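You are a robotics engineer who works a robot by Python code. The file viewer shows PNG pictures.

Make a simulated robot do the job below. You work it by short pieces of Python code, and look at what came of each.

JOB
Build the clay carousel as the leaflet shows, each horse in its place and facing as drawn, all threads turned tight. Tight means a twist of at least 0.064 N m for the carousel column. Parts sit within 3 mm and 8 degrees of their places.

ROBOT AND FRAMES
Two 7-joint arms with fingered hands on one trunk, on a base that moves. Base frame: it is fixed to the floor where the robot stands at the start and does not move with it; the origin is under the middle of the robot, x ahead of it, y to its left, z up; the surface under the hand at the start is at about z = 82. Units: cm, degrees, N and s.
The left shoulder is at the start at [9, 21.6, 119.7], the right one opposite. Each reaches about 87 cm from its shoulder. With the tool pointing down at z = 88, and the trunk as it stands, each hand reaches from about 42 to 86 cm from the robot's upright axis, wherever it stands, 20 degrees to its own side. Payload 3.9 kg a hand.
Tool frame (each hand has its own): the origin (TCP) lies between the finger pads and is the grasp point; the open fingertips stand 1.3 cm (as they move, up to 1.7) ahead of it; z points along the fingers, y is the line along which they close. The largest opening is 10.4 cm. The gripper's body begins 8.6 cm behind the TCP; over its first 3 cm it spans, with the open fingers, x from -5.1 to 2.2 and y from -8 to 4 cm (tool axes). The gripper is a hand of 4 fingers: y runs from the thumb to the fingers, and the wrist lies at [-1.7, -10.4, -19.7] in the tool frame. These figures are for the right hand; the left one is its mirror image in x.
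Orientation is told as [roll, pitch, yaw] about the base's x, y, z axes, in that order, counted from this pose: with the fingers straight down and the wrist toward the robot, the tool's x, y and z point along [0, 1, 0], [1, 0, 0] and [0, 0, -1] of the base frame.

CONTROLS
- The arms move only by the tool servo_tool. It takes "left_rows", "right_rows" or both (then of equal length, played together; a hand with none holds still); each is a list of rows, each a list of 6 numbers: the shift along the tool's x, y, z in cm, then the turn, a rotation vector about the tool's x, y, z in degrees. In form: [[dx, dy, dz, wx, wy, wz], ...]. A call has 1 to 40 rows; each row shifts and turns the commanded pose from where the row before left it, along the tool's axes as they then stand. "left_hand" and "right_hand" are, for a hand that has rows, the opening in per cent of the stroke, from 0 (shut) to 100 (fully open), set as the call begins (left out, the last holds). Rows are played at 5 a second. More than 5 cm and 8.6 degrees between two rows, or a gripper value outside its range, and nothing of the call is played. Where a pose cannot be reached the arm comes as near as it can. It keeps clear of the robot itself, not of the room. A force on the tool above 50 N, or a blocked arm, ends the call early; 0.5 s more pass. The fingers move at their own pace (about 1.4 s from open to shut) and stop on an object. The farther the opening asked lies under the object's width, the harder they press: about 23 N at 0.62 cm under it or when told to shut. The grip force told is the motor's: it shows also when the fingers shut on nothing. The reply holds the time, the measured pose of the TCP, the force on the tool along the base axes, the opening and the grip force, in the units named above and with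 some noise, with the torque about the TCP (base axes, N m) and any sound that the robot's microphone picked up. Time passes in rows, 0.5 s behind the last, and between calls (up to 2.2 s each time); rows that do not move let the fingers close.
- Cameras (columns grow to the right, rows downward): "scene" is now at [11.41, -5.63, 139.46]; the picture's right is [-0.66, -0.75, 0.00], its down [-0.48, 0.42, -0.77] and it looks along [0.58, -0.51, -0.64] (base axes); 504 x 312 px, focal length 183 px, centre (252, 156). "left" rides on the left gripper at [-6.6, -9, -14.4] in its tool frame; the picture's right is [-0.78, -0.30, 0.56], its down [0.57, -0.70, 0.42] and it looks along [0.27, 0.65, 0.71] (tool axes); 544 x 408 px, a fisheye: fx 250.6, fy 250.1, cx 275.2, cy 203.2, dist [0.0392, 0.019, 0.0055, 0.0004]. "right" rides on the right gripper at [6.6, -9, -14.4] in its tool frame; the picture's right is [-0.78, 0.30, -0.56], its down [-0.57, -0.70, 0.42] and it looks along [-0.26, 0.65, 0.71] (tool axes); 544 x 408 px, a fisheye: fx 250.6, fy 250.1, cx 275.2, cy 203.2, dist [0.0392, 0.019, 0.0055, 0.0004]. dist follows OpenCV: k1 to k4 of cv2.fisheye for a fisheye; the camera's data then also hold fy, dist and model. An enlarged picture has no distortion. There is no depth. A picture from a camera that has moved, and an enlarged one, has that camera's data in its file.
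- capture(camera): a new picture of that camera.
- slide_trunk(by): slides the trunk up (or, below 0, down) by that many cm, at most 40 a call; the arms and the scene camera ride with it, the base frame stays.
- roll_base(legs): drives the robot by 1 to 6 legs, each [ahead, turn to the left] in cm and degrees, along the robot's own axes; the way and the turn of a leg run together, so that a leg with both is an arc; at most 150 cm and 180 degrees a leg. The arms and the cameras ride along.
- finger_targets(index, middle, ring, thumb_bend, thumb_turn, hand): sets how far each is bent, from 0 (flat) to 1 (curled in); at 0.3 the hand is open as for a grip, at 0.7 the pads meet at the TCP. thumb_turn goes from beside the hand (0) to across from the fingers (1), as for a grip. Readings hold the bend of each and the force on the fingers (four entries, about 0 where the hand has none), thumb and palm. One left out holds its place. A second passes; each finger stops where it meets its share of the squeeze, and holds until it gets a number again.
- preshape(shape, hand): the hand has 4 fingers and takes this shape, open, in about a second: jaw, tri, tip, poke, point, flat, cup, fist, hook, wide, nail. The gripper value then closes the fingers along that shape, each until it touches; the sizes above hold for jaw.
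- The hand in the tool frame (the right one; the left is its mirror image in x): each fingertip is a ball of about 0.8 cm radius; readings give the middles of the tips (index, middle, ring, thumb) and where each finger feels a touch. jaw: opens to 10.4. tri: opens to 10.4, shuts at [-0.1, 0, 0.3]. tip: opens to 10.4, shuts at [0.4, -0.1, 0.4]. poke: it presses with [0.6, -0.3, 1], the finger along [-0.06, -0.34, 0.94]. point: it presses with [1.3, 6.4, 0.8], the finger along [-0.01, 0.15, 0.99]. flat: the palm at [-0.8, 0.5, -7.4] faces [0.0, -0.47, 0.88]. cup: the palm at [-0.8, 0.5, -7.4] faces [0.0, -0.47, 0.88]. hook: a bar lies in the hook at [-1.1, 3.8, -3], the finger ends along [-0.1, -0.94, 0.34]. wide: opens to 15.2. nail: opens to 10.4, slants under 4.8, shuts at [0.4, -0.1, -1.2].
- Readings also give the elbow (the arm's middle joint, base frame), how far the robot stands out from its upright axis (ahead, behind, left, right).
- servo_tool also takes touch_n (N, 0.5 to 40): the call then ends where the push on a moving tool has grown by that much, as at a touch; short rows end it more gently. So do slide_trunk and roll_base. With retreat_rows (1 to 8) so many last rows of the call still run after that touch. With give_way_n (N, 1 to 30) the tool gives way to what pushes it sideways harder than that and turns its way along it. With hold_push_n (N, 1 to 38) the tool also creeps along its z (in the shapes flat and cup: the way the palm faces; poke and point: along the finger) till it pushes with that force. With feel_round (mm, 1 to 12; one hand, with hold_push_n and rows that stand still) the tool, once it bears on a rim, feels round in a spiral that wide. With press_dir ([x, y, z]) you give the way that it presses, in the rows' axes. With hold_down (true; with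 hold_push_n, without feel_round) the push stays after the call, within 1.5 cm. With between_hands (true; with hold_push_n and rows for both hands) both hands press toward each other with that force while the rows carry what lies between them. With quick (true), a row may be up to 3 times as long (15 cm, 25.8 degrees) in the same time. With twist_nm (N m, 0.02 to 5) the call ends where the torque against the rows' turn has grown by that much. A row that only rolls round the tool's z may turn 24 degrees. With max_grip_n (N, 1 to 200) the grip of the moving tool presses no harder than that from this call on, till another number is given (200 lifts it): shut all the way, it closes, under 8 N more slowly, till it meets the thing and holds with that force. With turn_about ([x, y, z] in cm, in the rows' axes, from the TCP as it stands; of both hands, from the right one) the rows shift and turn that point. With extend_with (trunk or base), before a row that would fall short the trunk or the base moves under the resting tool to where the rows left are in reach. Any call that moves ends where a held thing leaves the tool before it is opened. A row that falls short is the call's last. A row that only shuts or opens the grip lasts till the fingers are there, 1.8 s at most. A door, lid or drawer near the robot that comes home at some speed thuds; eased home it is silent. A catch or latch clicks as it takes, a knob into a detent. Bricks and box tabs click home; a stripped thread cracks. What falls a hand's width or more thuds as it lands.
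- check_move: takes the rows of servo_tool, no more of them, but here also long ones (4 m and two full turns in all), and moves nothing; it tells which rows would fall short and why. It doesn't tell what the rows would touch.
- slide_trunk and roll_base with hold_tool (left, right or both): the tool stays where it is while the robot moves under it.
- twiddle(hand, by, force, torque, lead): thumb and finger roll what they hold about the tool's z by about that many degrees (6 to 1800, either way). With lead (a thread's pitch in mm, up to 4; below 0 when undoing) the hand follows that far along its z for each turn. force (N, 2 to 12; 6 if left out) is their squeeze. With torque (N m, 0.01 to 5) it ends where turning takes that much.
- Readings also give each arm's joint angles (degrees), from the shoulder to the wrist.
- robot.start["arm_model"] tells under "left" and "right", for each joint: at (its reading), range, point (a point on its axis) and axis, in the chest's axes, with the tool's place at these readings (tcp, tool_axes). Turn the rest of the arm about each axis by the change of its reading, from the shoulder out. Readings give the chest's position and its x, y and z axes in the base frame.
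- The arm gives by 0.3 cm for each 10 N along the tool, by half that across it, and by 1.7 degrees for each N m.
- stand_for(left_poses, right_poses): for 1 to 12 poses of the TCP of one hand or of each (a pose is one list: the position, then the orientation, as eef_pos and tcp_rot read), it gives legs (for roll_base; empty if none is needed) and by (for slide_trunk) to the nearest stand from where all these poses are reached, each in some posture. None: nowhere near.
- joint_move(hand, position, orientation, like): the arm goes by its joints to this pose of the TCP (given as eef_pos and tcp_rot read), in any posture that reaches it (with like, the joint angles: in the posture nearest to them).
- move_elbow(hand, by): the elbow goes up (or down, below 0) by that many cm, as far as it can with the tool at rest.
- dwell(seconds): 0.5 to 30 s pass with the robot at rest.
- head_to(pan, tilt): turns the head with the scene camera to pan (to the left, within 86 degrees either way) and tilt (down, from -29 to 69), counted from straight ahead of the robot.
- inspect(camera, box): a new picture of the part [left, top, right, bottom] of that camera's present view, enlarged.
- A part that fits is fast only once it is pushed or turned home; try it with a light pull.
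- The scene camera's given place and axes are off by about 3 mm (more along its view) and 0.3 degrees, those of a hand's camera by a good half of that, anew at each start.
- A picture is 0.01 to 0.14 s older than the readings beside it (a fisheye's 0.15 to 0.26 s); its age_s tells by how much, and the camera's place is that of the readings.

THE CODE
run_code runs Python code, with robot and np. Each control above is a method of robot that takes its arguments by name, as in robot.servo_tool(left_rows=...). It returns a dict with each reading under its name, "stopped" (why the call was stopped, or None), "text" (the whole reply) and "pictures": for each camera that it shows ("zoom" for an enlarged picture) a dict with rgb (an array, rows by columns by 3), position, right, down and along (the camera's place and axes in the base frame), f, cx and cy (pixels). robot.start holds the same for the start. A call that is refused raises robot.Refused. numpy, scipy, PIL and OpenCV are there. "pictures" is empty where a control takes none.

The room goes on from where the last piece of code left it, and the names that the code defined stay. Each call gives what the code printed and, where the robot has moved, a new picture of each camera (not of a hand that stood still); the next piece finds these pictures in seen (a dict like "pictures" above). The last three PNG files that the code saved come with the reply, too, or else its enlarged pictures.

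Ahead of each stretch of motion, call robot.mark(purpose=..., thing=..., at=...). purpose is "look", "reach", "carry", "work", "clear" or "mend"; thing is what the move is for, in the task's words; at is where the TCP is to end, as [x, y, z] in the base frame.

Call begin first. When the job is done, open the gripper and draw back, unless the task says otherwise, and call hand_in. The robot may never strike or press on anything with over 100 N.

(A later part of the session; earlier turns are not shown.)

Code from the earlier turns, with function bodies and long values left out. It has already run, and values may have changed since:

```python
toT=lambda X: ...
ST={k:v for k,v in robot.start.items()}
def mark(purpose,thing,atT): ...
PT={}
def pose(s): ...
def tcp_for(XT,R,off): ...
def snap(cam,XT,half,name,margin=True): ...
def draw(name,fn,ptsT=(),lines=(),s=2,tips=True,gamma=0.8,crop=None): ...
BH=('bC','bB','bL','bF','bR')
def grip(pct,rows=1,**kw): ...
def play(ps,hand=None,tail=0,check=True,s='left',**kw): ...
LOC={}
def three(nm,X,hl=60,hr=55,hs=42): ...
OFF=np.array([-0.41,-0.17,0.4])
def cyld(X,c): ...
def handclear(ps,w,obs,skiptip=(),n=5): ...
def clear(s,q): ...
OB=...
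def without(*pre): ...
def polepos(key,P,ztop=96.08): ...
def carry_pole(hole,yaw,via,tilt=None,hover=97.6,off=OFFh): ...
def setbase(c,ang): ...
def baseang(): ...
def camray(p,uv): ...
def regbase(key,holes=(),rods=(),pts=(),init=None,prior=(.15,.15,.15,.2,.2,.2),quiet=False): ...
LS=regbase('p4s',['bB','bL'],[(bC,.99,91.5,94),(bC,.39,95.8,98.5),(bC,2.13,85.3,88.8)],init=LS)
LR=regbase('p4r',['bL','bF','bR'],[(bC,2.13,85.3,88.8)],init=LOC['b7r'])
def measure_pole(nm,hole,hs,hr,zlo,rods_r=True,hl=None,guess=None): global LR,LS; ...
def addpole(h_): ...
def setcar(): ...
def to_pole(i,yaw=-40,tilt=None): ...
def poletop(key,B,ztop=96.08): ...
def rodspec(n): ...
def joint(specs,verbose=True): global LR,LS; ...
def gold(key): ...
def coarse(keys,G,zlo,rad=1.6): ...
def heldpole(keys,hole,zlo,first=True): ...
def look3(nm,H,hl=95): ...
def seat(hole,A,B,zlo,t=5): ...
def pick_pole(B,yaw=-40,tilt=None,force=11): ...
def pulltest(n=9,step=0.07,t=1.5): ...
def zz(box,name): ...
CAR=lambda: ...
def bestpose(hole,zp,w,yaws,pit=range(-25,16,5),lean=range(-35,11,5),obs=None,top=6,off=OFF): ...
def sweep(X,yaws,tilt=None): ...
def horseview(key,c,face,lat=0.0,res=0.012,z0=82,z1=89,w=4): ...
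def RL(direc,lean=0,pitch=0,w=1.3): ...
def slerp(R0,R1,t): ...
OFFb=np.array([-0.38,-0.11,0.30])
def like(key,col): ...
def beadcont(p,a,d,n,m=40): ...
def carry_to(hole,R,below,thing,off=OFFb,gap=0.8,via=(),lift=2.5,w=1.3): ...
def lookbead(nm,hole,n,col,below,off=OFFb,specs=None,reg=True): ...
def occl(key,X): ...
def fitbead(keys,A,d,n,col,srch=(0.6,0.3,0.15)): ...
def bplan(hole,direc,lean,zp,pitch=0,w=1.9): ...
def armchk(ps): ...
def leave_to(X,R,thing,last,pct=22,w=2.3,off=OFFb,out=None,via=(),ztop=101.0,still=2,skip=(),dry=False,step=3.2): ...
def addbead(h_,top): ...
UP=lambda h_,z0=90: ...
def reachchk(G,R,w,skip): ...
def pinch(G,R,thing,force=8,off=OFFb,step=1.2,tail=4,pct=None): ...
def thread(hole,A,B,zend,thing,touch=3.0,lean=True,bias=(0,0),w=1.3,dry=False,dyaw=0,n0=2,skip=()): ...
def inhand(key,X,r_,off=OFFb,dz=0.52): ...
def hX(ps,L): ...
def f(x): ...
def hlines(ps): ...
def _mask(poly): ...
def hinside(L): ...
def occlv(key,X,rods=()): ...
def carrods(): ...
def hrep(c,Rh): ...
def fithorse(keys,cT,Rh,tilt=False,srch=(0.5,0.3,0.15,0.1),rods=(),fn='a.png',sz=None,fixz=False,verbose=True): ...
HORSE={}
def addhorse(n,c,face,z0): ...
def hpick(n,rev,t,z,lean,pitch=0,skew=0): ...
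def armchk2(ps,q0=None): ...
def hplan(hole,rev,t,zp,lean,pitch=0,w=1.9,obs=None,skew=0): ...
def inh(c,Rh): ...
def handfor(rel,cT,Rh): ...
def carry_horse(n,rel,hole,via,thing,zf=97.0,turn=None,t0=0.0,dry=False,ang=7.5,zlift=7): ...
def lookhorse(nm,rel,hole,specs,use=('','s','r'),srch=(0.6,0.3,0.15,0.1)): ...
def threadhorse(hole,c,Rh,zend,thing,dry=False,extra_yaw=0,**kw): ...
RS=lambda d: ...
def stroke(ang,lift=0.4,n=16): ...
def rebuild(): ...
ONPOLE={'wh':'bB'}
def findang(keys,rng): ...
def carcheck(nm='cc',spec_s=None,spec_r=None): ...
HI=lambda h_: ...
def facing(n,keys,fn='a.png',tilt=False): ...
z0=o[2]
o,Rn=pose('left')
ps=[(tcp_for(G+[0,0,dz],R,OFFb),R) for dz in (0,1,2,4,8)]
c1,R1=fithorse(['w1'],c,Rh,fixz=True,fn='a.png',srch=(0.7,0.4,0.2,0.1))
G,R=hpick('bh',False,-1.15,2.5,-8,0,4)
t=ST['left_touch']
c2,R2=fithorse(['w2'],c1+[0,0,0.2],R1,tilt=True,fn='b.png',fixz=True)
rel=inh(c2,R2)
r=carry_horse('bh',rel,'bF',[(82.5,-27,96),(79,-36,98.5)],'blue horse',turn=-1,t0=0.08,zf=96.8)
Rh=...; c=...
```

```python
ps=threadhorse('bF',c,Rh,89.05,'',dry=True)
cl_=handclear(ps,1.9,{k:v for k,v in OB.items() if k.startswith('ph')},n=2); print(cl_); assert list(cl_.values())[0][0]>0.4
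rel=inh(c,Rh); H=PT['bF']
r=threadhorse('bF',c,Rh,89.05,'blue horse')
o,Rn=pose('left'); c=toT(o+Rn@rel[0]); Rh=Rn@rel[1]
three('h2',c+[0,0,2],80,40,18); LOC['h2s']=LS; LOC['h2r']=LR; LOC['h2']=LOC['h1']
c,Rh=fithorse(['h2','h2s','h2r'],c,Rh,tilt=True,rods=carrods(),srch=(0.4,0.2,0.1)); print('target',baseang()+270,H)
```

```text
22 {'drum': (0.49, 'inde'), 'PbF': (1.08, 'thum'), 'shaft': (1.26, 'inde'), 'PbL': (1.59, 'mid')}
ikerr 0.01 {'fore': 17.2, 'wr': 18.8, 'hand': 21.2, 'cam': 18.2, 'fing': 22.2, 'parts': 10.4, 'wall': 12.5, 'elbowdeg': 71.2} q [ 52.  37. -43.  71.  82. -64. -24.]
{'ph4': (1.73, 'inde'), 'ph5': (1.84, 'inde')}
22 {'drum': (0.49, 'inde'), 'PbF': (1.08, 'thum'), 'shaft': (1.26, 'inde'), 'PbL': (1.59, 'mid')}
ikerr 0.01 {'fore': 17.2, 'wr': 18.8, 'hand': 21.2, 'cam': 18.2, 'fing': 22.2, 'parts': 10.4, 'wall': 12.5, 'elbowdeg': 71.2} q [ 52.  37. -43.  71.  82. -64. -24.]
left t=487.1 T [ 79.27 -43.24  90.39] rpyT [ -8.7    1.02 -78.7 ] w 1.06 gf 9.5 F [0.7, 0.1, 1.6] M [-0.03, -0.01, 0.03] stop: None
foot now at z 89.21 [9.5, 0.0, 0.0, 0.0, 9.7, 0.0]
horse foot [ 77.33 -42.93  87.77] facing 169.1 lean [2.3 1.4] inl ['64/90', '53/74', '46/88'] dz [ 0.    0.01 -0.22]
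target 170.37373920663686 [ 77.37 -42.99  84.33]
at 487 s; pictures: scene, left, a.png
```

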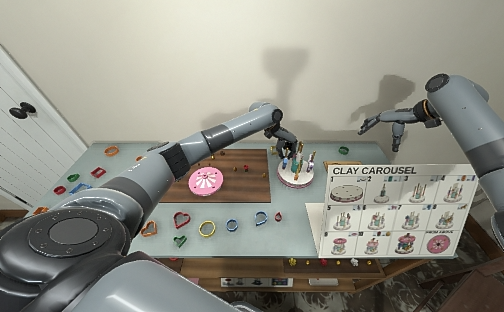

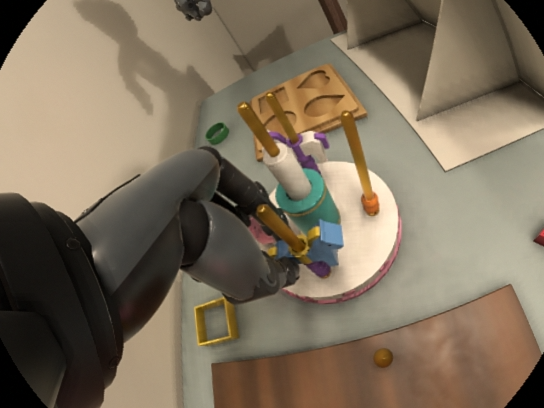

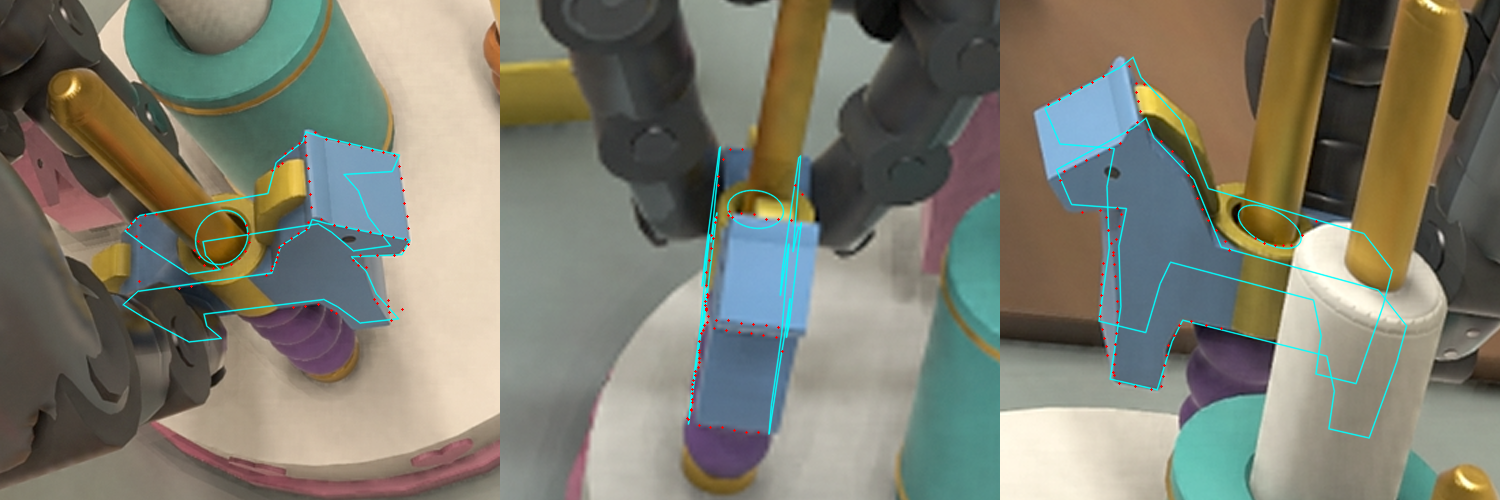

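```python
ONPOLE['bh']='bF'; rebuild()
obs={k:v for k,v in OB.items() if k in('base','shaft','pin','drum') or k[:2] in('Pb','wh','ph','bh')}
for t,z in ((-1.15,2.65),(-0.8,2.65),(0,2.7)):
  for slide in (0.8,1.5,2.0,2.5,3.0):
    for pi in (0,-6):
        zp=85.5+z+slide
        res=[(list(hplan('bR',False,t,zp,l,pi,w=1.6,skew=6,obs=obs)[1].values())[0][0],l) for l in range(-27,9,3)]
        v,l=max(res)
        if v>0.15: print(t,'slide',slide,'pitch',pi,'lean',l,hplan('bR',False,t,zp,l,pi,w=1.6,skew=6,obs=obs)[1])
for l in (-3,-9,-15):
    ps,c_=hplan('bR',False,-1.15,90.3,l,0,skew=6); print(l,armchk2(ps))
```

```text
-1.15 slide 0.8 pitch -6 lean 0 {'PbR': (0.2, 'palm'), 'drum': (0.23, 'inde'), 'bh5': (0.31, 'mid')}
-1.15 slide 1.5 pitch 0 lean 0 {'drum': (0.21, 'inde'), 'bh4': (0.32, 'mid'), 'bh5': (0.51, 'mid')}
-1.15 slide 1.5 pitch -6 lean -3 {'drum': (0.44, 'inde'), 'bh4': (0.5, 'mid'), 'bh5': (0.63, 'mid')}
-1.15 slide 2.0 pitch 0 lean 0 {'drum': (0.46, 'inde'), 'bh4': (0.61, 'mid'), 'shaft': (0.8, 'inde')}
-1.15 slide 2.0 pitch -6 lean -3 {'drum': (0.67, 'inde'), 'bh4': (0.79, 'mid'), 'bh5': (1.06, 'mid')}
-1.15 slide 2.5 pitch 0 lean 0 {'drum': (0.75, 'indeT'), 'shaft': (0.8, 'inde'), 'bh4': (0.99, 'mid')}
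-1.15 slide 2.5 pitch -6 lean -6 {'drum': (0.91, 'indeT'), 'bh4': (0.99, 'mid'), 'PbR': (1.28, 'thum')}
-1.15 slide 3.0 pitch 0 lean -6 {'drum': (1.04, 'indeT'), 'bh4': (1.07, 'mid'), 'shaft': (1.08, 'inde')}
-1.15 slide 3.0 pitch -6 lean -3 {'drum': (1.15, 'indeT'), 'shaft': (1.23, 'inde'), 'PbR': (1.26, 'thum')}
-0.8 slide 1.5 pitch -6 lean -9 {'drum': (0.34, 'inde'), 'bh4': (0.4, 'mid'), 'bh5': (0.41, 'mid')}
-0.8 slide 2.0 pitch 0 lean -6 {'drum': (0.37, 'inde'), 'bh4': (0.46, 'mid'), 'bh5': (0.72, 'mid')}
-0.8 slide 2.0 pitch -6 lean -9 {'drum': (0.57, 'inde'), 'bh4': (0.63, 'mid'), 'bh5': (0.82, 'mid')}
-0.8 slide 2.5 pitch 0 lean -6 {'drum': (0.65, 'indeT'), 'bh4': (0.8, 'mid'), 'shaft': (0.85, 'inde')}
-0.8 slide 2.5 pitch -6 lean -3 {'drum': (0.8, 'indeT'), 'shaft': (1.03, 'inde'), 'PbR': (1.07, 'inde')}
-0.8 slide 3.0 pitch 0 lean -9 {'drum': (0.94, 'indeT'), 'shaft': (0.98, 'inde'), 'bh4': (1.01, 'mid')}
-0.8 slide 3.0 pitch -6 lean -6 {'drum': (1.05, 'indeT'), 'PbR': (1.08, 'inde'), 'shaft': (1.15, 'inde')}
0 slide 2.0 pitch 0 lean -3 {'drum': (0.22, 'inde'), 'shaft': (0.36, 'inde'), 'PbR': (0.47, 'mid')}
0 slide 2.0 pitch -6 lean -3 {'drum': (0.42, 'inde'), 'PbR': (0.55, 'mid'), 'shaft': (0.73, 'inde')}
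0 slide 2.5 pitch 0 lean -9 {'drum': (0.53, 'indeT'), 'shaft': (0.54, 'inde'), 'PbR': (0.84, 'mid')}
0 slide 2.5 pitch -6 lean -6 {'drum': (0.69, 'indeT'), 'PbR': (0.72, 'mid'), 'shaft': (0.8, 'inde')}
0 slide 3.0 pitch 0 lean -18 {'bh4': (0.81, 'ring'), 'drum': (0.84, 'indeT'), 'shaft': (0.86, 'inde')}
0 slide 3.0 pitch -6 lean -18 {'PbR': (0.82, 'inde'), 'drum': (0.97, 'indeT'), 'shaft': (1.08, 'inde')}
-3 ('e0.0', {'fore': -3.3, 'cam': 4.2, 'parts': 10.7, 'wall': 34.0, 'elbowdeg': 96.1}, array([  53.,   31.,  -55.,  102.,   23., -106.,   98.]))
-9 ('e0.0', {'fore': -1.5, 'cam': 4.3, 'parts': 10.9, 'wall': 33.9, 'elbowdeg': 99.0}, array([  50.,   33.,  -53.,  106.,   22., -102.,  100.]))
-15 ('e0.0', {'fore': 0.3, 'cam': 4.5, 'parts': 11.1, 'wall': 33.8, 'elbowdeg': 99.0}, array([ 46.,  35., -50., 109.,  22., -97., 102.]))
at 487 s; pictures: none, as the robot has not moved
```

```python
for t,z in ((-1.15,2.65),(-0.8,2.65)):
  for l in (-15,-20,-25,-30):
    for slide in np.arange(1.5,5.6,0.25):
        ps,c_=hplan('bR',False,t,85.5+z+slide,l,0,w=1.6,skew=6,obs=obs)
        if list(c_.values())[0][0]>=0.45: print(t,l,'slide',slide,c_,armchk2(ps)[1]); break
a0=baseang(); C0=PT['bC'].copy()
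for dd in (-45,-60,-75):
    setbase(C0,a0+dd); rebuild(); ob2={k:v for k,v in OB.items() if k in obs}
    ps,c_=hplan('bR',False,-1.15,85.5+2.65+1.7,-1,0,w=1.6,skew=6,obs=ob2); print(dd,c_,armchk2(ps)[:2])
setbase(C0,a0); rebuild()
for d0 in (-46,-55,-62):
    R=RS(d0); ps=[(tcp_for([C0[0],C0[1],z],R,OFF),R) for z in (93.9,94.5,95.5,96.5)]
    print(d0,handclear(ps,2.9,OB,skiptip=('shaft','pin'),n=4))
```

```text
-1.15 -15 slide 3.0 {'bh4': (0.54, 'mid'), 'drum': (1.04, 'indeT'), 'bh5': (1.04, 'mid')} {'fore': 0.3, 'cam': 4.5, 'parts': 11.8, 'wall': 33.8, 'elbowdeg': 99.0}
-1.15 -20 slide 3.25 {'bh4': (0.48, 'mid'), 'bh5': (1.0, 'mid'), 'drum': (1.18, 'indeT')} {'fore': 1.7, 'cam': 4.6, 'parts': 12.2, 'wall': 33.6, 'elbowdeg': 99.0}
-1.15 -25 slide 3.75 {'bh4': (0.65, 'mid'), 'bh5': (1.19, 'mid'), 'PbR': (1.35, 'thum')} {'fore': 3.0, 'cam': 4.9, 'parts': 12.7, 'wall': 33.5, 'elbowdeg': 99.0}
-1.15 -30 slide 4.0 {'bh4': (0.58, 'mid'), 'bh5': (1.12, 'mid'), 'PbF': (1.33, 'inde')} {'fore': 4.4, 'cam': 5.4, 'parts': 13.1, 'wall': 33.5, 'elbowdeg': 99.0}
-0.8 -15 slide 3.0 {'bh4': (0.64, 'mid'), 'drum': (0.94, 'indeT'), 'bh5': (1.08, 'mid')} {'fore': -0.1, 'cam': 4.4, 'parts': 11.7, 'wall': 33.8, 'elbowdeg': 99.0}
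-0.8 -20 slide 3.25 {'bh4': (0.55, 'mid'), 'bh5': (1.02, 'ring'), 'drum': (1.09, 'indeT')} {'fore': 1.4, 'cam': 4.5, 'parts': 12.1, 'wall': 33.7, 'elbowdeg': 99.0}
-0.8 -25 slide 3.5 {'bh4': (0.46, 'mid'), 'bh5': (0.92, 'ring'), 'drum': (1.23, 'indeT')} {'fore': 2.7, 'cam': 4.7, 'parts': 12.4, 'wall': 33.6, 'elbowdeg': 99.0}
-0.8 -30 slide 4.0 {'bh4': (0.6, 'mid'), 'bh5': (0.99, 'ring'), 'PbR': (1.27, 'thum')} {'fore': 4.0, 'cam': 5.2, 'parts': 13.0, 'wall': 33.5, 'elbowdeg': 99.0}
-45 {'drum': (0.31, 'inde'), 'bh4': (0.36, 'mid'), 'bh5': (0.62, 'mid')} ('e0.0', {'fore': 6.8, 'cam': 6.2, 'parts': 10.3, 'wall': 27.7, 'elbowdeg': 99.0})
-60 {'drum': (0.31, 'inde'), 'bh4': (0.36, 'mid'), 'bh5': (0.62, 'mid')} ('e0.0', {'fore': 9.6, 'cam': 9.8, 'parts': 10.3, 'wall': 24.0, 'elbowdeg': 99.0})
-75 {'drum': (0.31, 'inde'), 'bh4': (0.36, 'mid'), 'bh5': (0.62, 'mid')} ('e0.0', {'fore': 12.2, 'cam': 13.4, 'parts': 10.3, 'wall': 19.8, 'elbowdeg': 92.8})
-46 {'pin': (0.46, 'mid'), 'PbL': (0.76, 'mid'), 'shaft': (0.93, 'inde'), 'PbR': (1.35, 'thum')}
-55 {'pin': (0.46, 'mid'), 'PbL': (0.73, 'mid'), 'shaft': (0.93, 'inde'), 'PbR': (1.89, 'thum')}
-62 {'pin': (0.46, 'mid'), 'PbL': (0.61, 'ring'), 'shaft': (0.93, 'inde'), 'PbF': (2.05, 'thum')}
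at 487 s; pictures: none, as the robot has not moved
```

```python
G,R=hpick('yh',False,-1.15,2.6,-22,0,6)
ps=[(tcp_for(G+[0,0,dz],R,OFFb),R) for dz in (0,1,2,4,8)]
print('pick',handclear(ps,2.7,OB,skiptip=('yh',),n=5),armchk2(ps))
r=leave_to(G+[0,0,4.0],R,'yellow horse','blue horse',pct=19,w=1.9,out=(0,0),via=[(77,-28,100.5)],ztop=99.5)
c,Rh=HORSE['yh']; snap('left',c+[0,0,2.5],70,'w1'); 
c1,R1=fithorse(['w1'],c,Rh,fixz=True,fn='a.png',srch=(0.7,0.4,0.2,0.1))
carcheck('cc',[HI('bF'),UP('bR',88),HI('bB'),'pin'],[UP('bR',88),UP('bL',91),HI('bB'),'pin'])
facing('wh',['ccs','ccr'],fn=None); facing('ph',['ccs','ccr'],fn=None,tilt=True); facing('bh',['ccs','ccr'],fn='c.png',tilt=True)
```

```text
pick {'yh1': (1.01, 'inde'), 'yh0': (1.18, 'inde'), 'yh2': (1.33, 'thum'), 'board': (1.76, 'indeT'), 'yh3': (1.91, 'thum')} ('e0.0', {'fore': 50.5, 'cam': 57.6, 'parts': 14.5, 'wall': 11.9, 'elbowdeg': 59.1}, array([ 21.,  76., -17.,  68., 116., -93., -61.]))
23 {'bh1': (0.42, 'indeT'), 'bh2': (0.64, 'thumT'), 'bh0': (0.71, 'indeT'), 'PbF': (0.9, 'thumT')}
ikerr 0.02 {'fore': 17.4, 'wr': 18.9, 'hand': 21.8, 'cam': 18.6, 'fing': 23.1, 'parts': 10.6, 'wall': 11.8, 'elbowdeg': 64.7} q [ 21.  71. -18.  65. 112. -92. -64.]
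left t=492.7 T [74.77  1.36 89.21] rpyT [-22.09   3.8  -82.31] w 2.05 gf 0.1 F [0.6, 0.0, 0.5] M [-0.02, 0.03, -0.02] stop: None
horse foot [73.23  1.66 82.53] facing 166.0 lean [ 0. -0.] inl ['65/86'] dz [0.]
  ccs [ 0.   -0.01  0.02 -0.   -0.01  0.01] px [] rods 21 mad 0.006
  ccr [-0.5   0.   -0.16  0.07  0.62 -0.09] px [] rods 23 mad 0.005
base [ 76.5  -48.13] angle -99.69
horse foot [ 75.69 -53.23  87.76] facing -8.9 lean [-0.  0.] inl ['80/102', '106/146'] dz [ 0.03 -0.22]
wh facing err 0.8 off [0.06 0.03]
horse foot [ 81.59 -49.08  85.56] facing 82.6 lean [-0.  -0.2] inl ['56/82', '84/113'] dz [ 0.01 -0.11]
ph facing err 2.3 off [-0.04 -0.08]
horse foot [ 77.32 -43.    87.79] facing 171.4 lean [0.2 0.1] inl ['74/106', '74/100'] dz [ 0.02 -0.2 ]
bh facing err 1.1 off [-0.05 -0.  ]
at 493 s; pictures: scene, left, a.png, b.png, c.png
```

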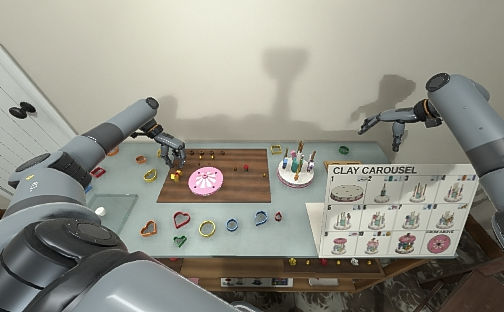

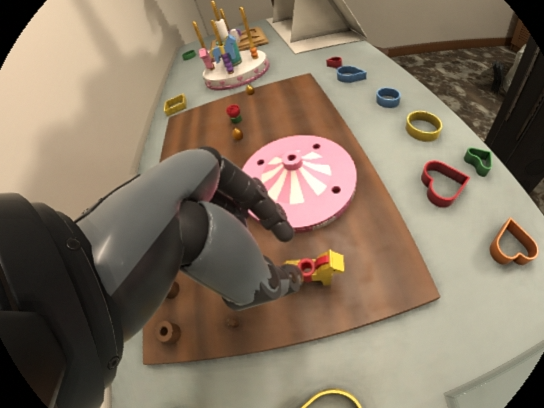

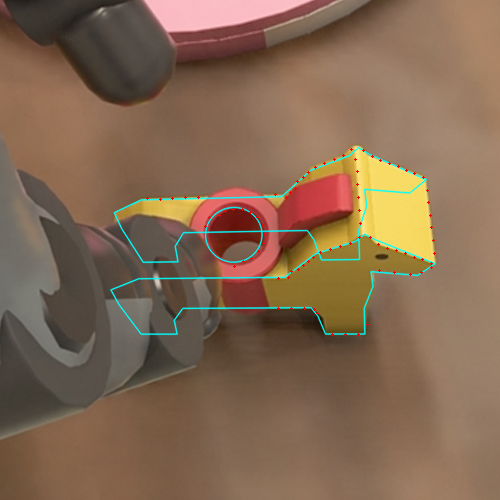

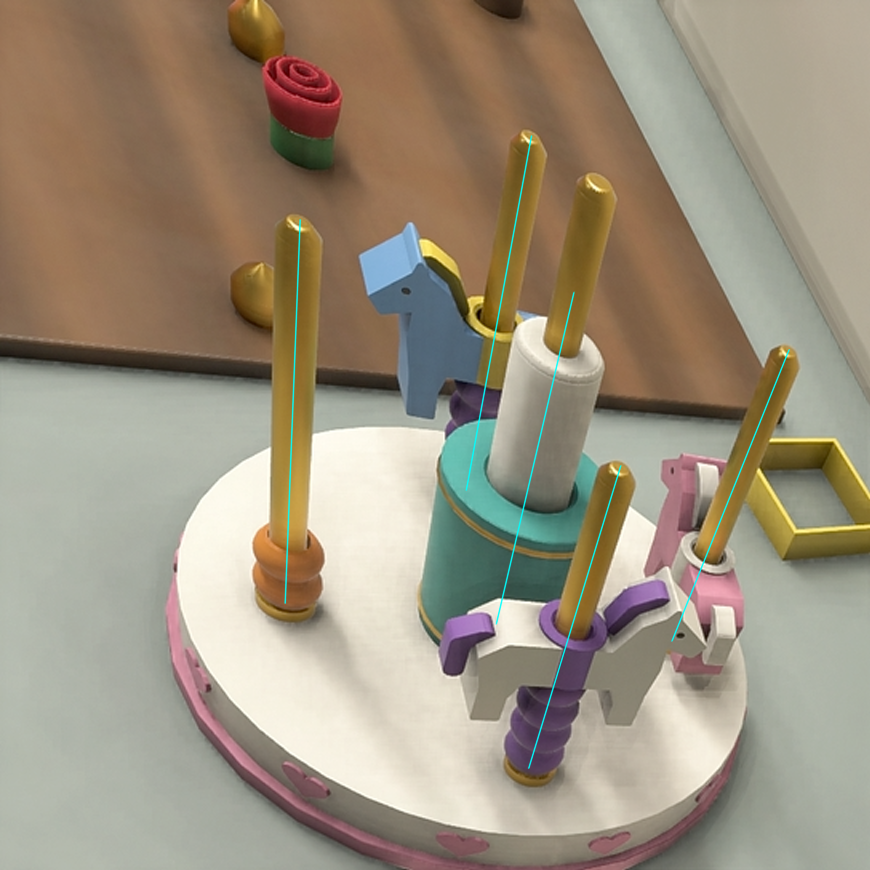

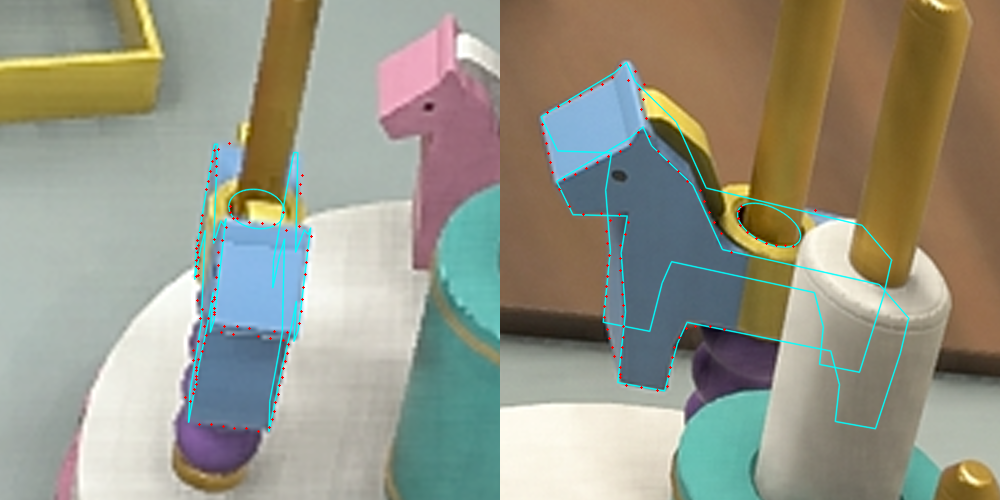

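```python
HORSE['yh']=(c1,R1); G,R=hpick('yh',False,-1.15,2.6,-22,0,5)
r=pinch(G,R,'yellow horse',force=10,pct=25); t=ST['left_touch']; assert t[0] and t[3] and ST['left_grip_width']>0.8
snap('left',c1+[0,0,2.5],75,'w2')
c2,R2=fithorse(['w2'],c1+[0,0,0.2],R1,tilt=True,fn='b.png',fixz=True); rel=inh(c2,R2); print(rel[0])
ps=carry_horse('yh',rel,'bR',[(72,-16,95),(71.3,-38,98.3)],'yellow horse',turn=1,t0=0.02,zf=96.8,dry=True)
for zb in (91,90.5,90.2):
    p,Rr=handfor(rel,np.r_[PT['bR'][:2],zb-1.55],baseang()+360); print(zb,handclear([(p,Rr)],1.6,without('yh'),skiptip=('PbR',),n=3),armchk2([(p,Rr)])[1])
```

```text
left t=494.4 T [74.98  1.38 85.39] rpyT [-21.78   3.77 -83.74] w 2.8 gf 0.1 F [-0.2, -1.1, -0.2] M [-0.02, -0.02, -0.03] stop: None
pinch err [0.16 0.06 0.13]
left t=495.9 T [74.77  1.32 85.25] rpyT [-21.69   3.85 -83.72] w 1.2 gf 9.9 F [0.8, -0.3, 0.0] M [0.05, -0.01, -0.02] stop: None
[[-0.8, 0.9, 0.42], [1.16, -0.39, -4.87], [2.99, -0.67, -5.67], [0.08, -1.37, 0.2]] [7.7, 0.0, 0.0, 0.0, 7.8, 0.0] [[-0.57, 0.54, 0.32], None, None, [-0.19, -0.82, 0.22]]
horse foot [73.04  1.76 82.73] facing 164.8 lean [2.4 2.1] inl ['93/104'] dz [0.]
[-0.61 -0.45  2.99]
25 turn 96 load [(1.1, 'PbR'), (2.1, 'board'), (4.2, 'pin'), (4.2, 'roof')] hand {'pin': (2.2, 'inde'), 'PbR': (2.22, 'thumT'), 'shaft': (4.32, 'indeT')}
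ikerr 0.02 {'fore': 3.3, 'wr': 4.8, 'hand': 7.6, 'cam': 7.4, 'fing': 9.6, 'parts': 14.8, 'wall': 11.8, 'elbowdeg': 60.1} q [ 49.  43. -54. 111.  31. -90. 109.]
91 {'bh4': (0.76, 'mid'), 'PbR': (1.16, 'thum'), 'PbF': (1.32, 'inde')} {'fore': 1.7, 'cam': 5.6, 'parts': 12.4, 'wall': 32.7, 'elbowdeg': 99.0}
90.5 {'bh4': (0.27, 'mid'), 'bh5': (0.87, 'mid'), 'bh3': (1.02, 'mid')} {'fore': 1.8, 'cam': 5.7, 'parts': 12.0, 'wall': 32.7, 'elbowdeg': 99.0}
90.2 {'bh4': (-0.01, 'mid'), 'bh5': (0.57, 'mid'), 'bh3': (0.76, 'mid')} {'fore': 1.8, 'cam': 5.8, 'parts': 11.7, 'wall': 32.7, 'elbowdeg': 99.0}
at 496 s; pictures: scene, left, b.png
```

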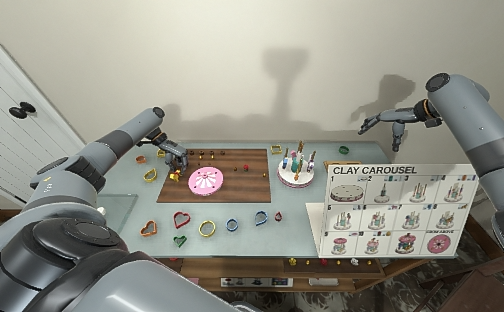

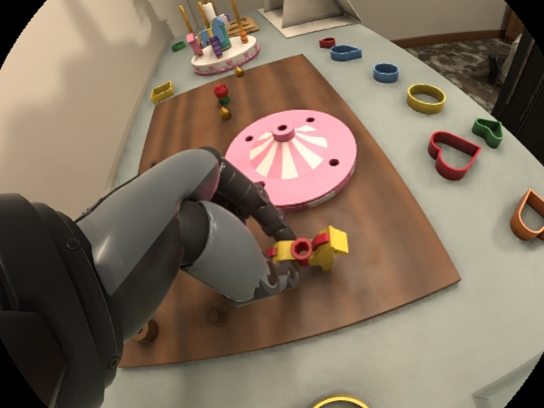

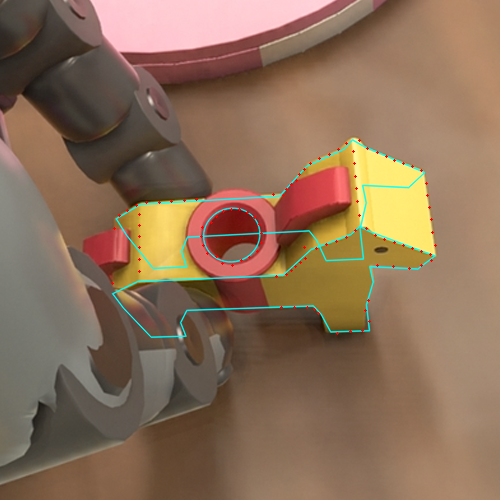

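```python
r=carry_horse('yh',rel,'bR',[(72,-16,95),(71.3,-38,98.3)],'yellow horse',turn=1,t0=0.02,zf=96.8); assert not r['stopped']
print(clear('left',np.array(ST['left_joint angles'])))
c,Rh=lookhorse('h1',rel,'bR',{'s':[HI('bB')],'r':[UP('bR',88),UP('bL',91),HI('bB'),'pin'],'':[HI('bB'),('bR',87.5,91),'pin']},use=('','r'))
draw('h1','b.png',[],[[PT[n],PT[n]+[0,0,12.07]] for n in BH],s=1.6); snap('scene',np.array([60,-48,105]),80,'lf'); draw('lf','c.png',tips=False,s=2);
```

```text
25 turn 96 load [(1.1, 'PbR'), (2.1, 'board'), (4.2, 'pin'), (4.2, 'roof')] hand {'pin': (2.2, 'inde'), 'PbR': (2.22, 'thumT'), 'shaft': (4.32, 'indeT')}
ikerr 0.02 {'fore': 3.3, 'wr': 4.8, 'hand': 7.6, 'cam': 7.4, 'fing': 9.6, 'parts': 14.8, 'wall': 11.8, 'elbowdeg': 60.1} q [ 49.  43. -54. 111.  31. -90. 109.]
left t=501.4 T [ 71.91 -45.74  99.3 ] rpyT [-18.82   5.9   11.93] w 1.01 gf 9.8 F [0.0, -0.4, -0.7] M [-0.01, 0.0, -0.02] stop: None
[8.5, 0.0, 0.0, 0.0, 8.5, 0.0]
{'fore': np.float64(3.0413631738579863), 'wr': np.float64(4.541363173857986), 'hand': np.float64(7.614936056276206), 'cam': np.float64(7.485775648888819), 'fing': np.float64(10.093990159492641), 'parts': np.float64(17.702978699689247), 'wall': np.float64(32.402465478689386), 'elbowdeg': np.float64(110.6)}
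  h1s [ 0.   -0.01  0.02 -0.   -0.   -0.01] px [] rods 4 mad 0.006
  h1r [-0.47 -0.   -0.13  0.05  0.57 -0.06] px [] rods 21 mad 0.005
  h1 [-0.01  0.07 -0.04 -0.04 -0.05  0.08] px [] rods 12 mad 0.004
base [ 76.52 -48.18] angle -99.66
horse foot [ 71.52 -47.17  96.64] facing -99.5 lean [ 0.8 -3.6] inl ['83/104', '90/121'] dz [ 0.  -0.1]
belly - pole top [0.15 0.04 1.78] facing err 0.2
at 501 s; pictures: scene, left, a.png, b.png, c.png
```

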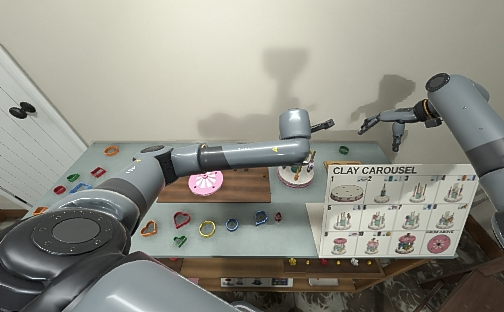

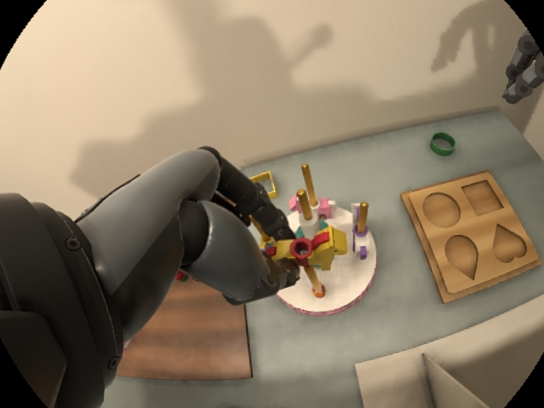

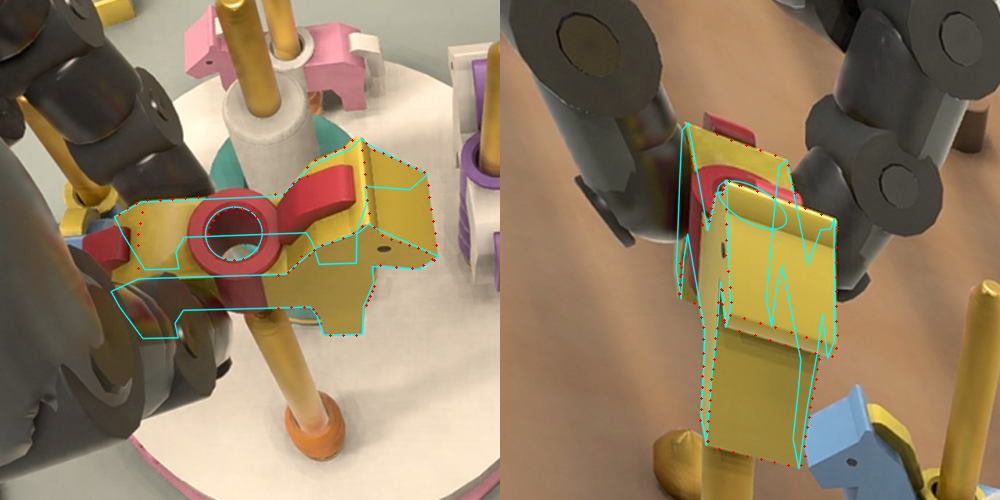

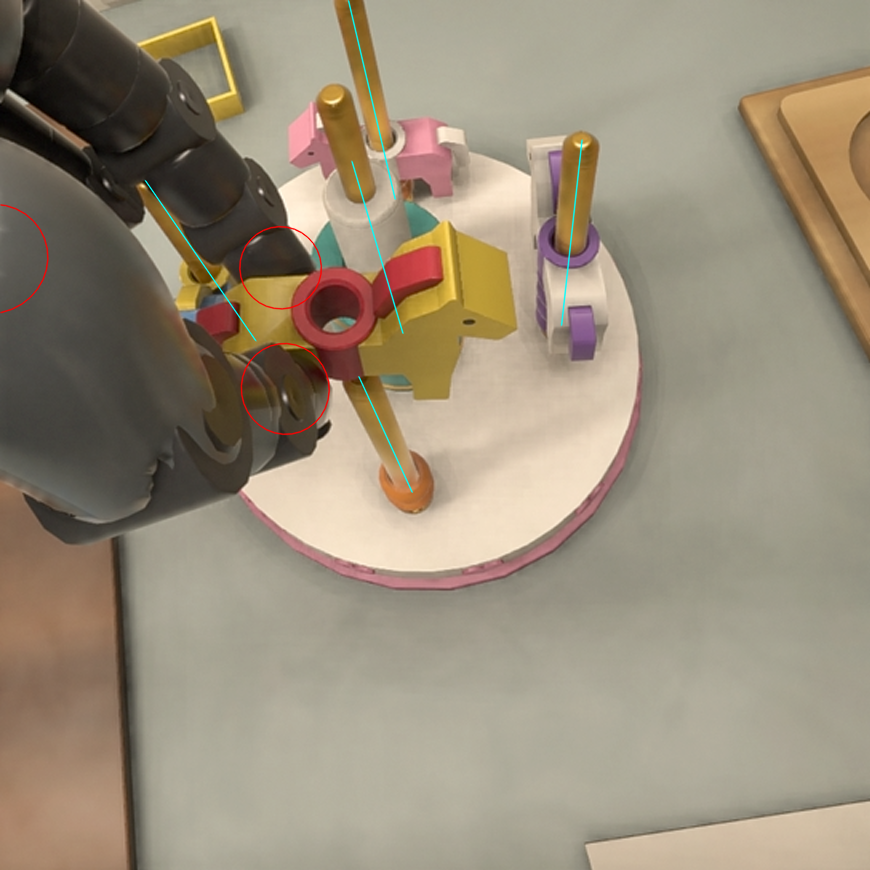

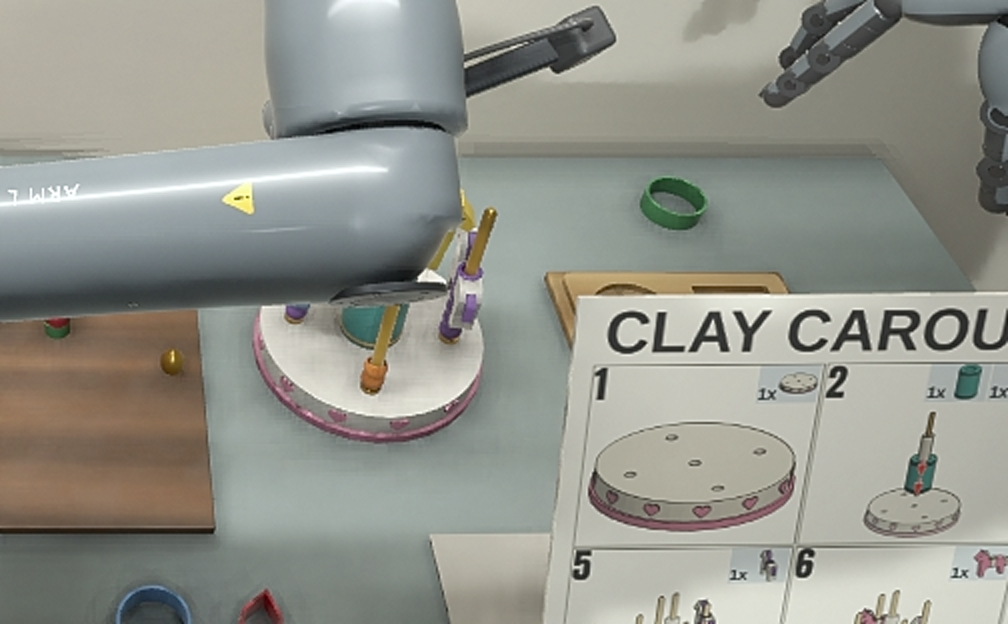

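```python
A=c+toT(Rh@[0,0,1.55]); B=A+toT(Rh@[0,0,2.])*[0.6,0.6,1]
for z in (90.8,90.5,90.2): thread('bR',A,B,z,'',dry=True,w=1.6,n0=4)
rel=inh(c,Rh); H=PT['bR']
r=thread('bR',A,B,90.6,'yellow horse',n0=4,touch=4)
o,Rn=pose('left'); c=toT(o+Rn@rel[0]); Rh=Rn@rel[1]
three('h2',c+[0,0,2],110,50,30); LOC['h2s']=LS; LOC['h2r']=LR; LOC['h2']=LOC['h1']
c,Rh=fithorse(['h2','h2r'],c,Rh,tilt=True,rods=carrods(),srch=(0.4,0.2,0.1)); print('target',baseang(),H)
draw('h2','b.png',tips=False,s=1.6); draw('h2r','c.png',tips=False,s=1.6);
```

```text
19 {'bh4': (0.52, 'mid'), 'bh5': (1.09, 'ring'), 'PbR': (1.13, 'thum'), 'drum': (1.21, 'indeT')}
ikerr 0.00 {'fore': 2.6, 'wr': 4.1, 'hand': 6.2, 'cam': 5.5, 'fing': 10.2, 'parts': 12.3, 'wall': 32.4, 'elbowdeg': 99.0} q [ 43.  41. -58. 107.  22. -81. 112.]
20 {'bh4': (0.23, 'mid'), 'bh5': (0.83, 'mid'), 'bh3': (0.98, 'mid'), 'drum': (1.03, 'indeT')}
ikerr 0.00 {'fore': 2.6, 'wr': 4.1, 'hand': 6.2, 'cam': 5.5, 'fing': 10.2, 'parts': 12.1, 'wall': 32.4, 'elbowdeg': 99.0} q [ 43.  41. -59. 106.  22. -80. 112.]
20 {'bh4': (-0.05, 'mid'), 'bh5': (0.53, 'mid'), 'bh3': (0.72, 'mid'), 'drum': (0.87, 'indeT')}
ikerr 0.00 {'fore': 2.6, 'wr': 4.1, 'hand': 6.2, 'cam': 5.5, 'fing': 10.2, 'parts': 11.8, 'wall': 32.4, 'elbowdeg': 99.0} q [ 42.  41. -59. 106.  22. -80. 112.]
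19 {'bh4': (0.33, 'mid'), 'bh5': (0.93, 'mid'), 'PbR': (1.05, 'thum'), 'bh3': (1.07, 'mid')}
ikerr 0.00 {'fore': 2.6, 'wr': 4.1, 'hand': 6.2, 'cam': 5.5, 'fing': 10.2, 'parts': 12.1, 'wall': 32.4, 'elbowdeg': 99.0} q [ 43.  41. -59. 106.  22. -81. 112.]
left t=505.6 T [ 71.85 -45.82  91.71] rpyT [-21.2    5.57  11.7 ] w 1.02 gf 10.3 F [0.4, 0.9, -0.3] M [0.02, -0.02, 0.0] stop: None
foot now at z 90.59 [8.8, 0.0, 0.0, 0.0, 9.4, 0.1]
horse foot [ 71.46 -47.41  89.2 ] facing -98.8 lean [0.3 0.1] inl ['67/91', '82/108'] dz [-0.    0.13]
target -99.66280278423235 [ 71.39 -47.31  84.33]
at 506 s; pictures: scene, left, a.png, b.png, c.png
```

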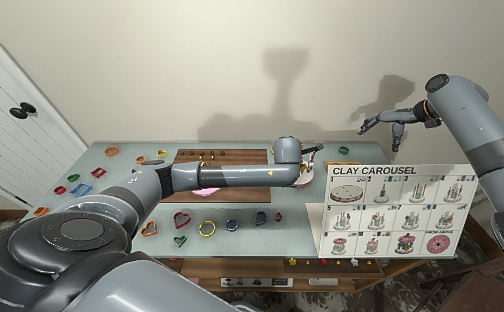

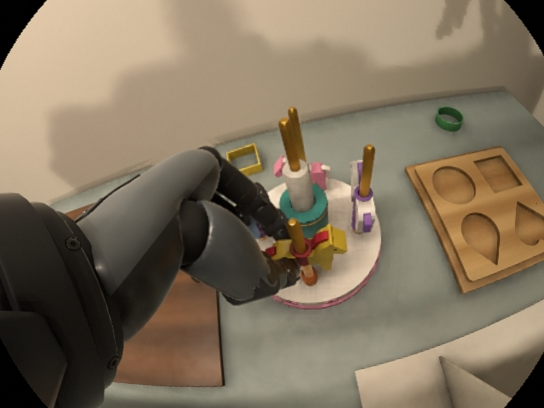

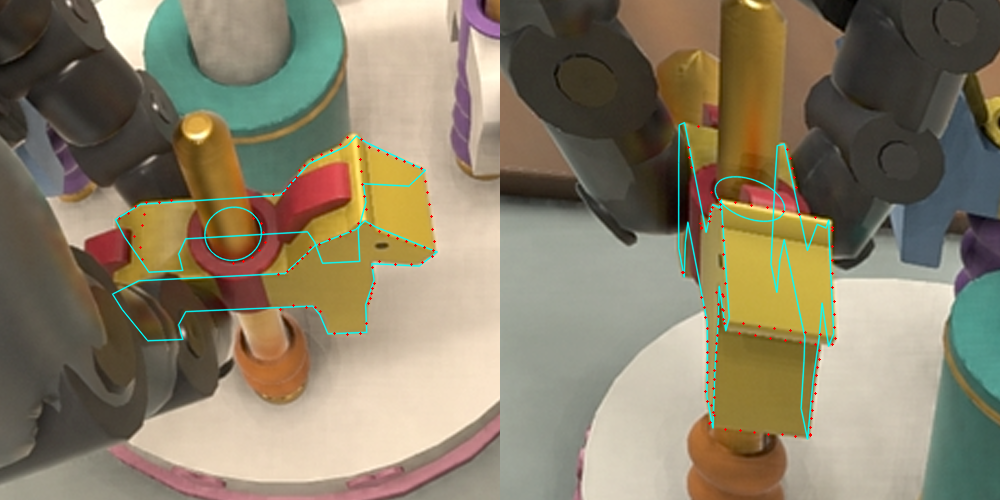

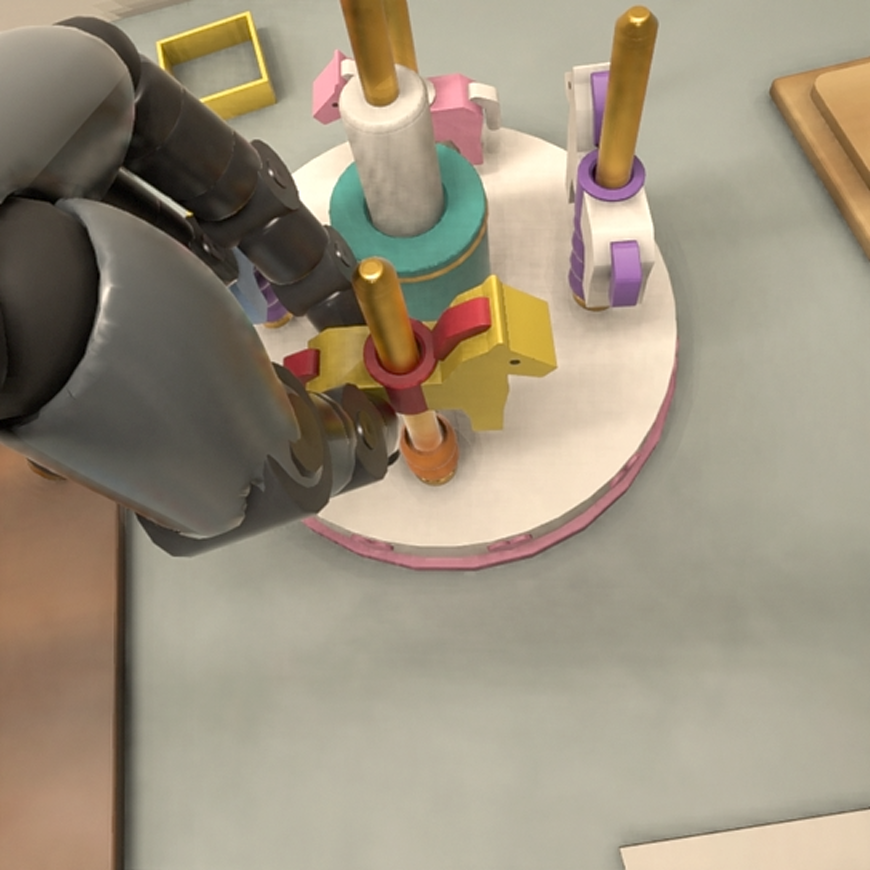

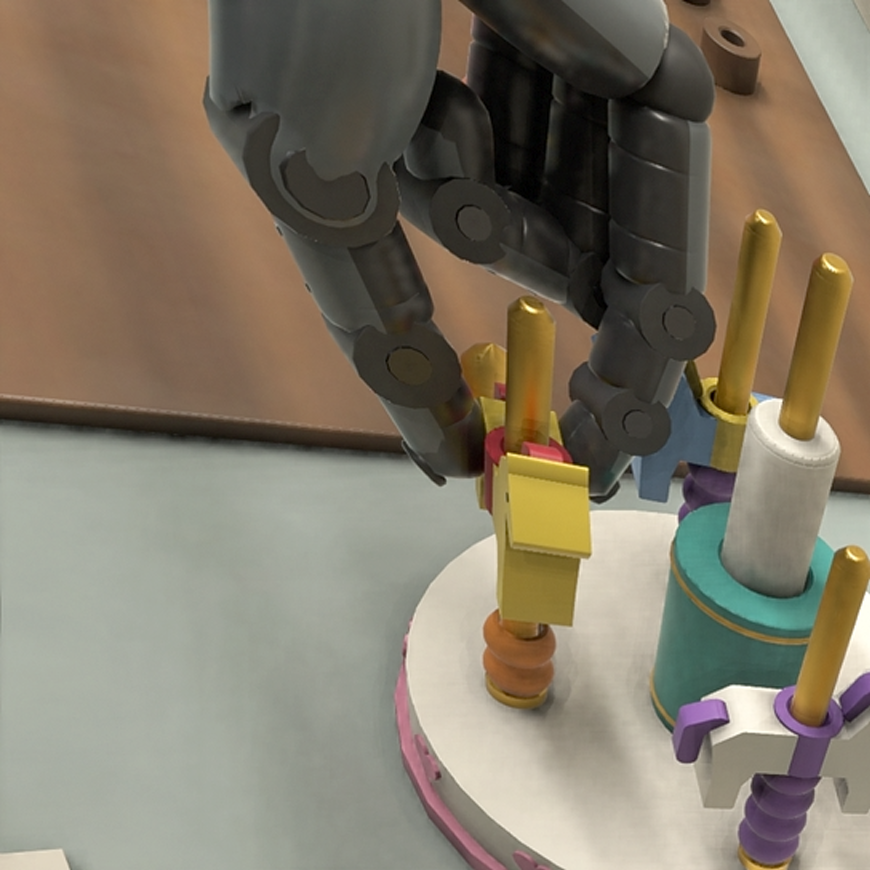

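```python
mark('clear','yellow horse',toT(pose('left')[0]))
r=grip(0,rows=1,max_grip_n=1.5); r=grip(17,rows=2)
ONPOLE['yh']='bR'; rebuild()
three('h3',np.r_[H[:2],87.5],90,50,30); LOC['h3s']=LS; LOC['h3r']=LR; LOC['h3']=LOC['h1']
facing('yh',['h3','h3r'],tilt=True)
draw('h3','b.png',tips=False,s=1.6); draw('h3r','c.png',tips=False,s=1.6);
```

```text
left t=506.2 T [ 71.83 -45.82  91.69] rpyT [-21.21   5.52  11.72] w 1.0 gf 2.6 F [-0.9, 0.6, -0.4] M [-0.02, 0.0, -0.04] stop: None
[[-0.78, 1.06, 0.4], [1.0, -0.22, -5.67], [2.98, -0.36, -6.45], [-0.01, -1.38, 0.35]] [3.1, 0.0, 0.0, 0.0, 4.1, 0.0]
left t=507.6 T [ 71.86 -45.83  91.69] rpyT [-21.2    5.53  11.75] w 1.72 gf 0.1 F [-0.8, 0.7, -0.5] M [0.01, 0.01, 0.01] stop: None
[[-0.76, 1.58, 0.35], [1.1, -0.38, -4.69], [3.01, -0.76, -5.49], [-0.06, -1.84, 0.3]] [0.0, 0.0, 0.0, 0.0, 0.0, 0.2]
horse foot [ 71.38 -47.38  85.67] facing -99.4 lean [-0.1 -0.2] inl ['66/77', '101/122'] dz [ 0.   -0.08]
yh facing err 0.3 off [-0.01 -0.07]
at 508 s; pictures: scene, left, a.png, b.png, c.png
```

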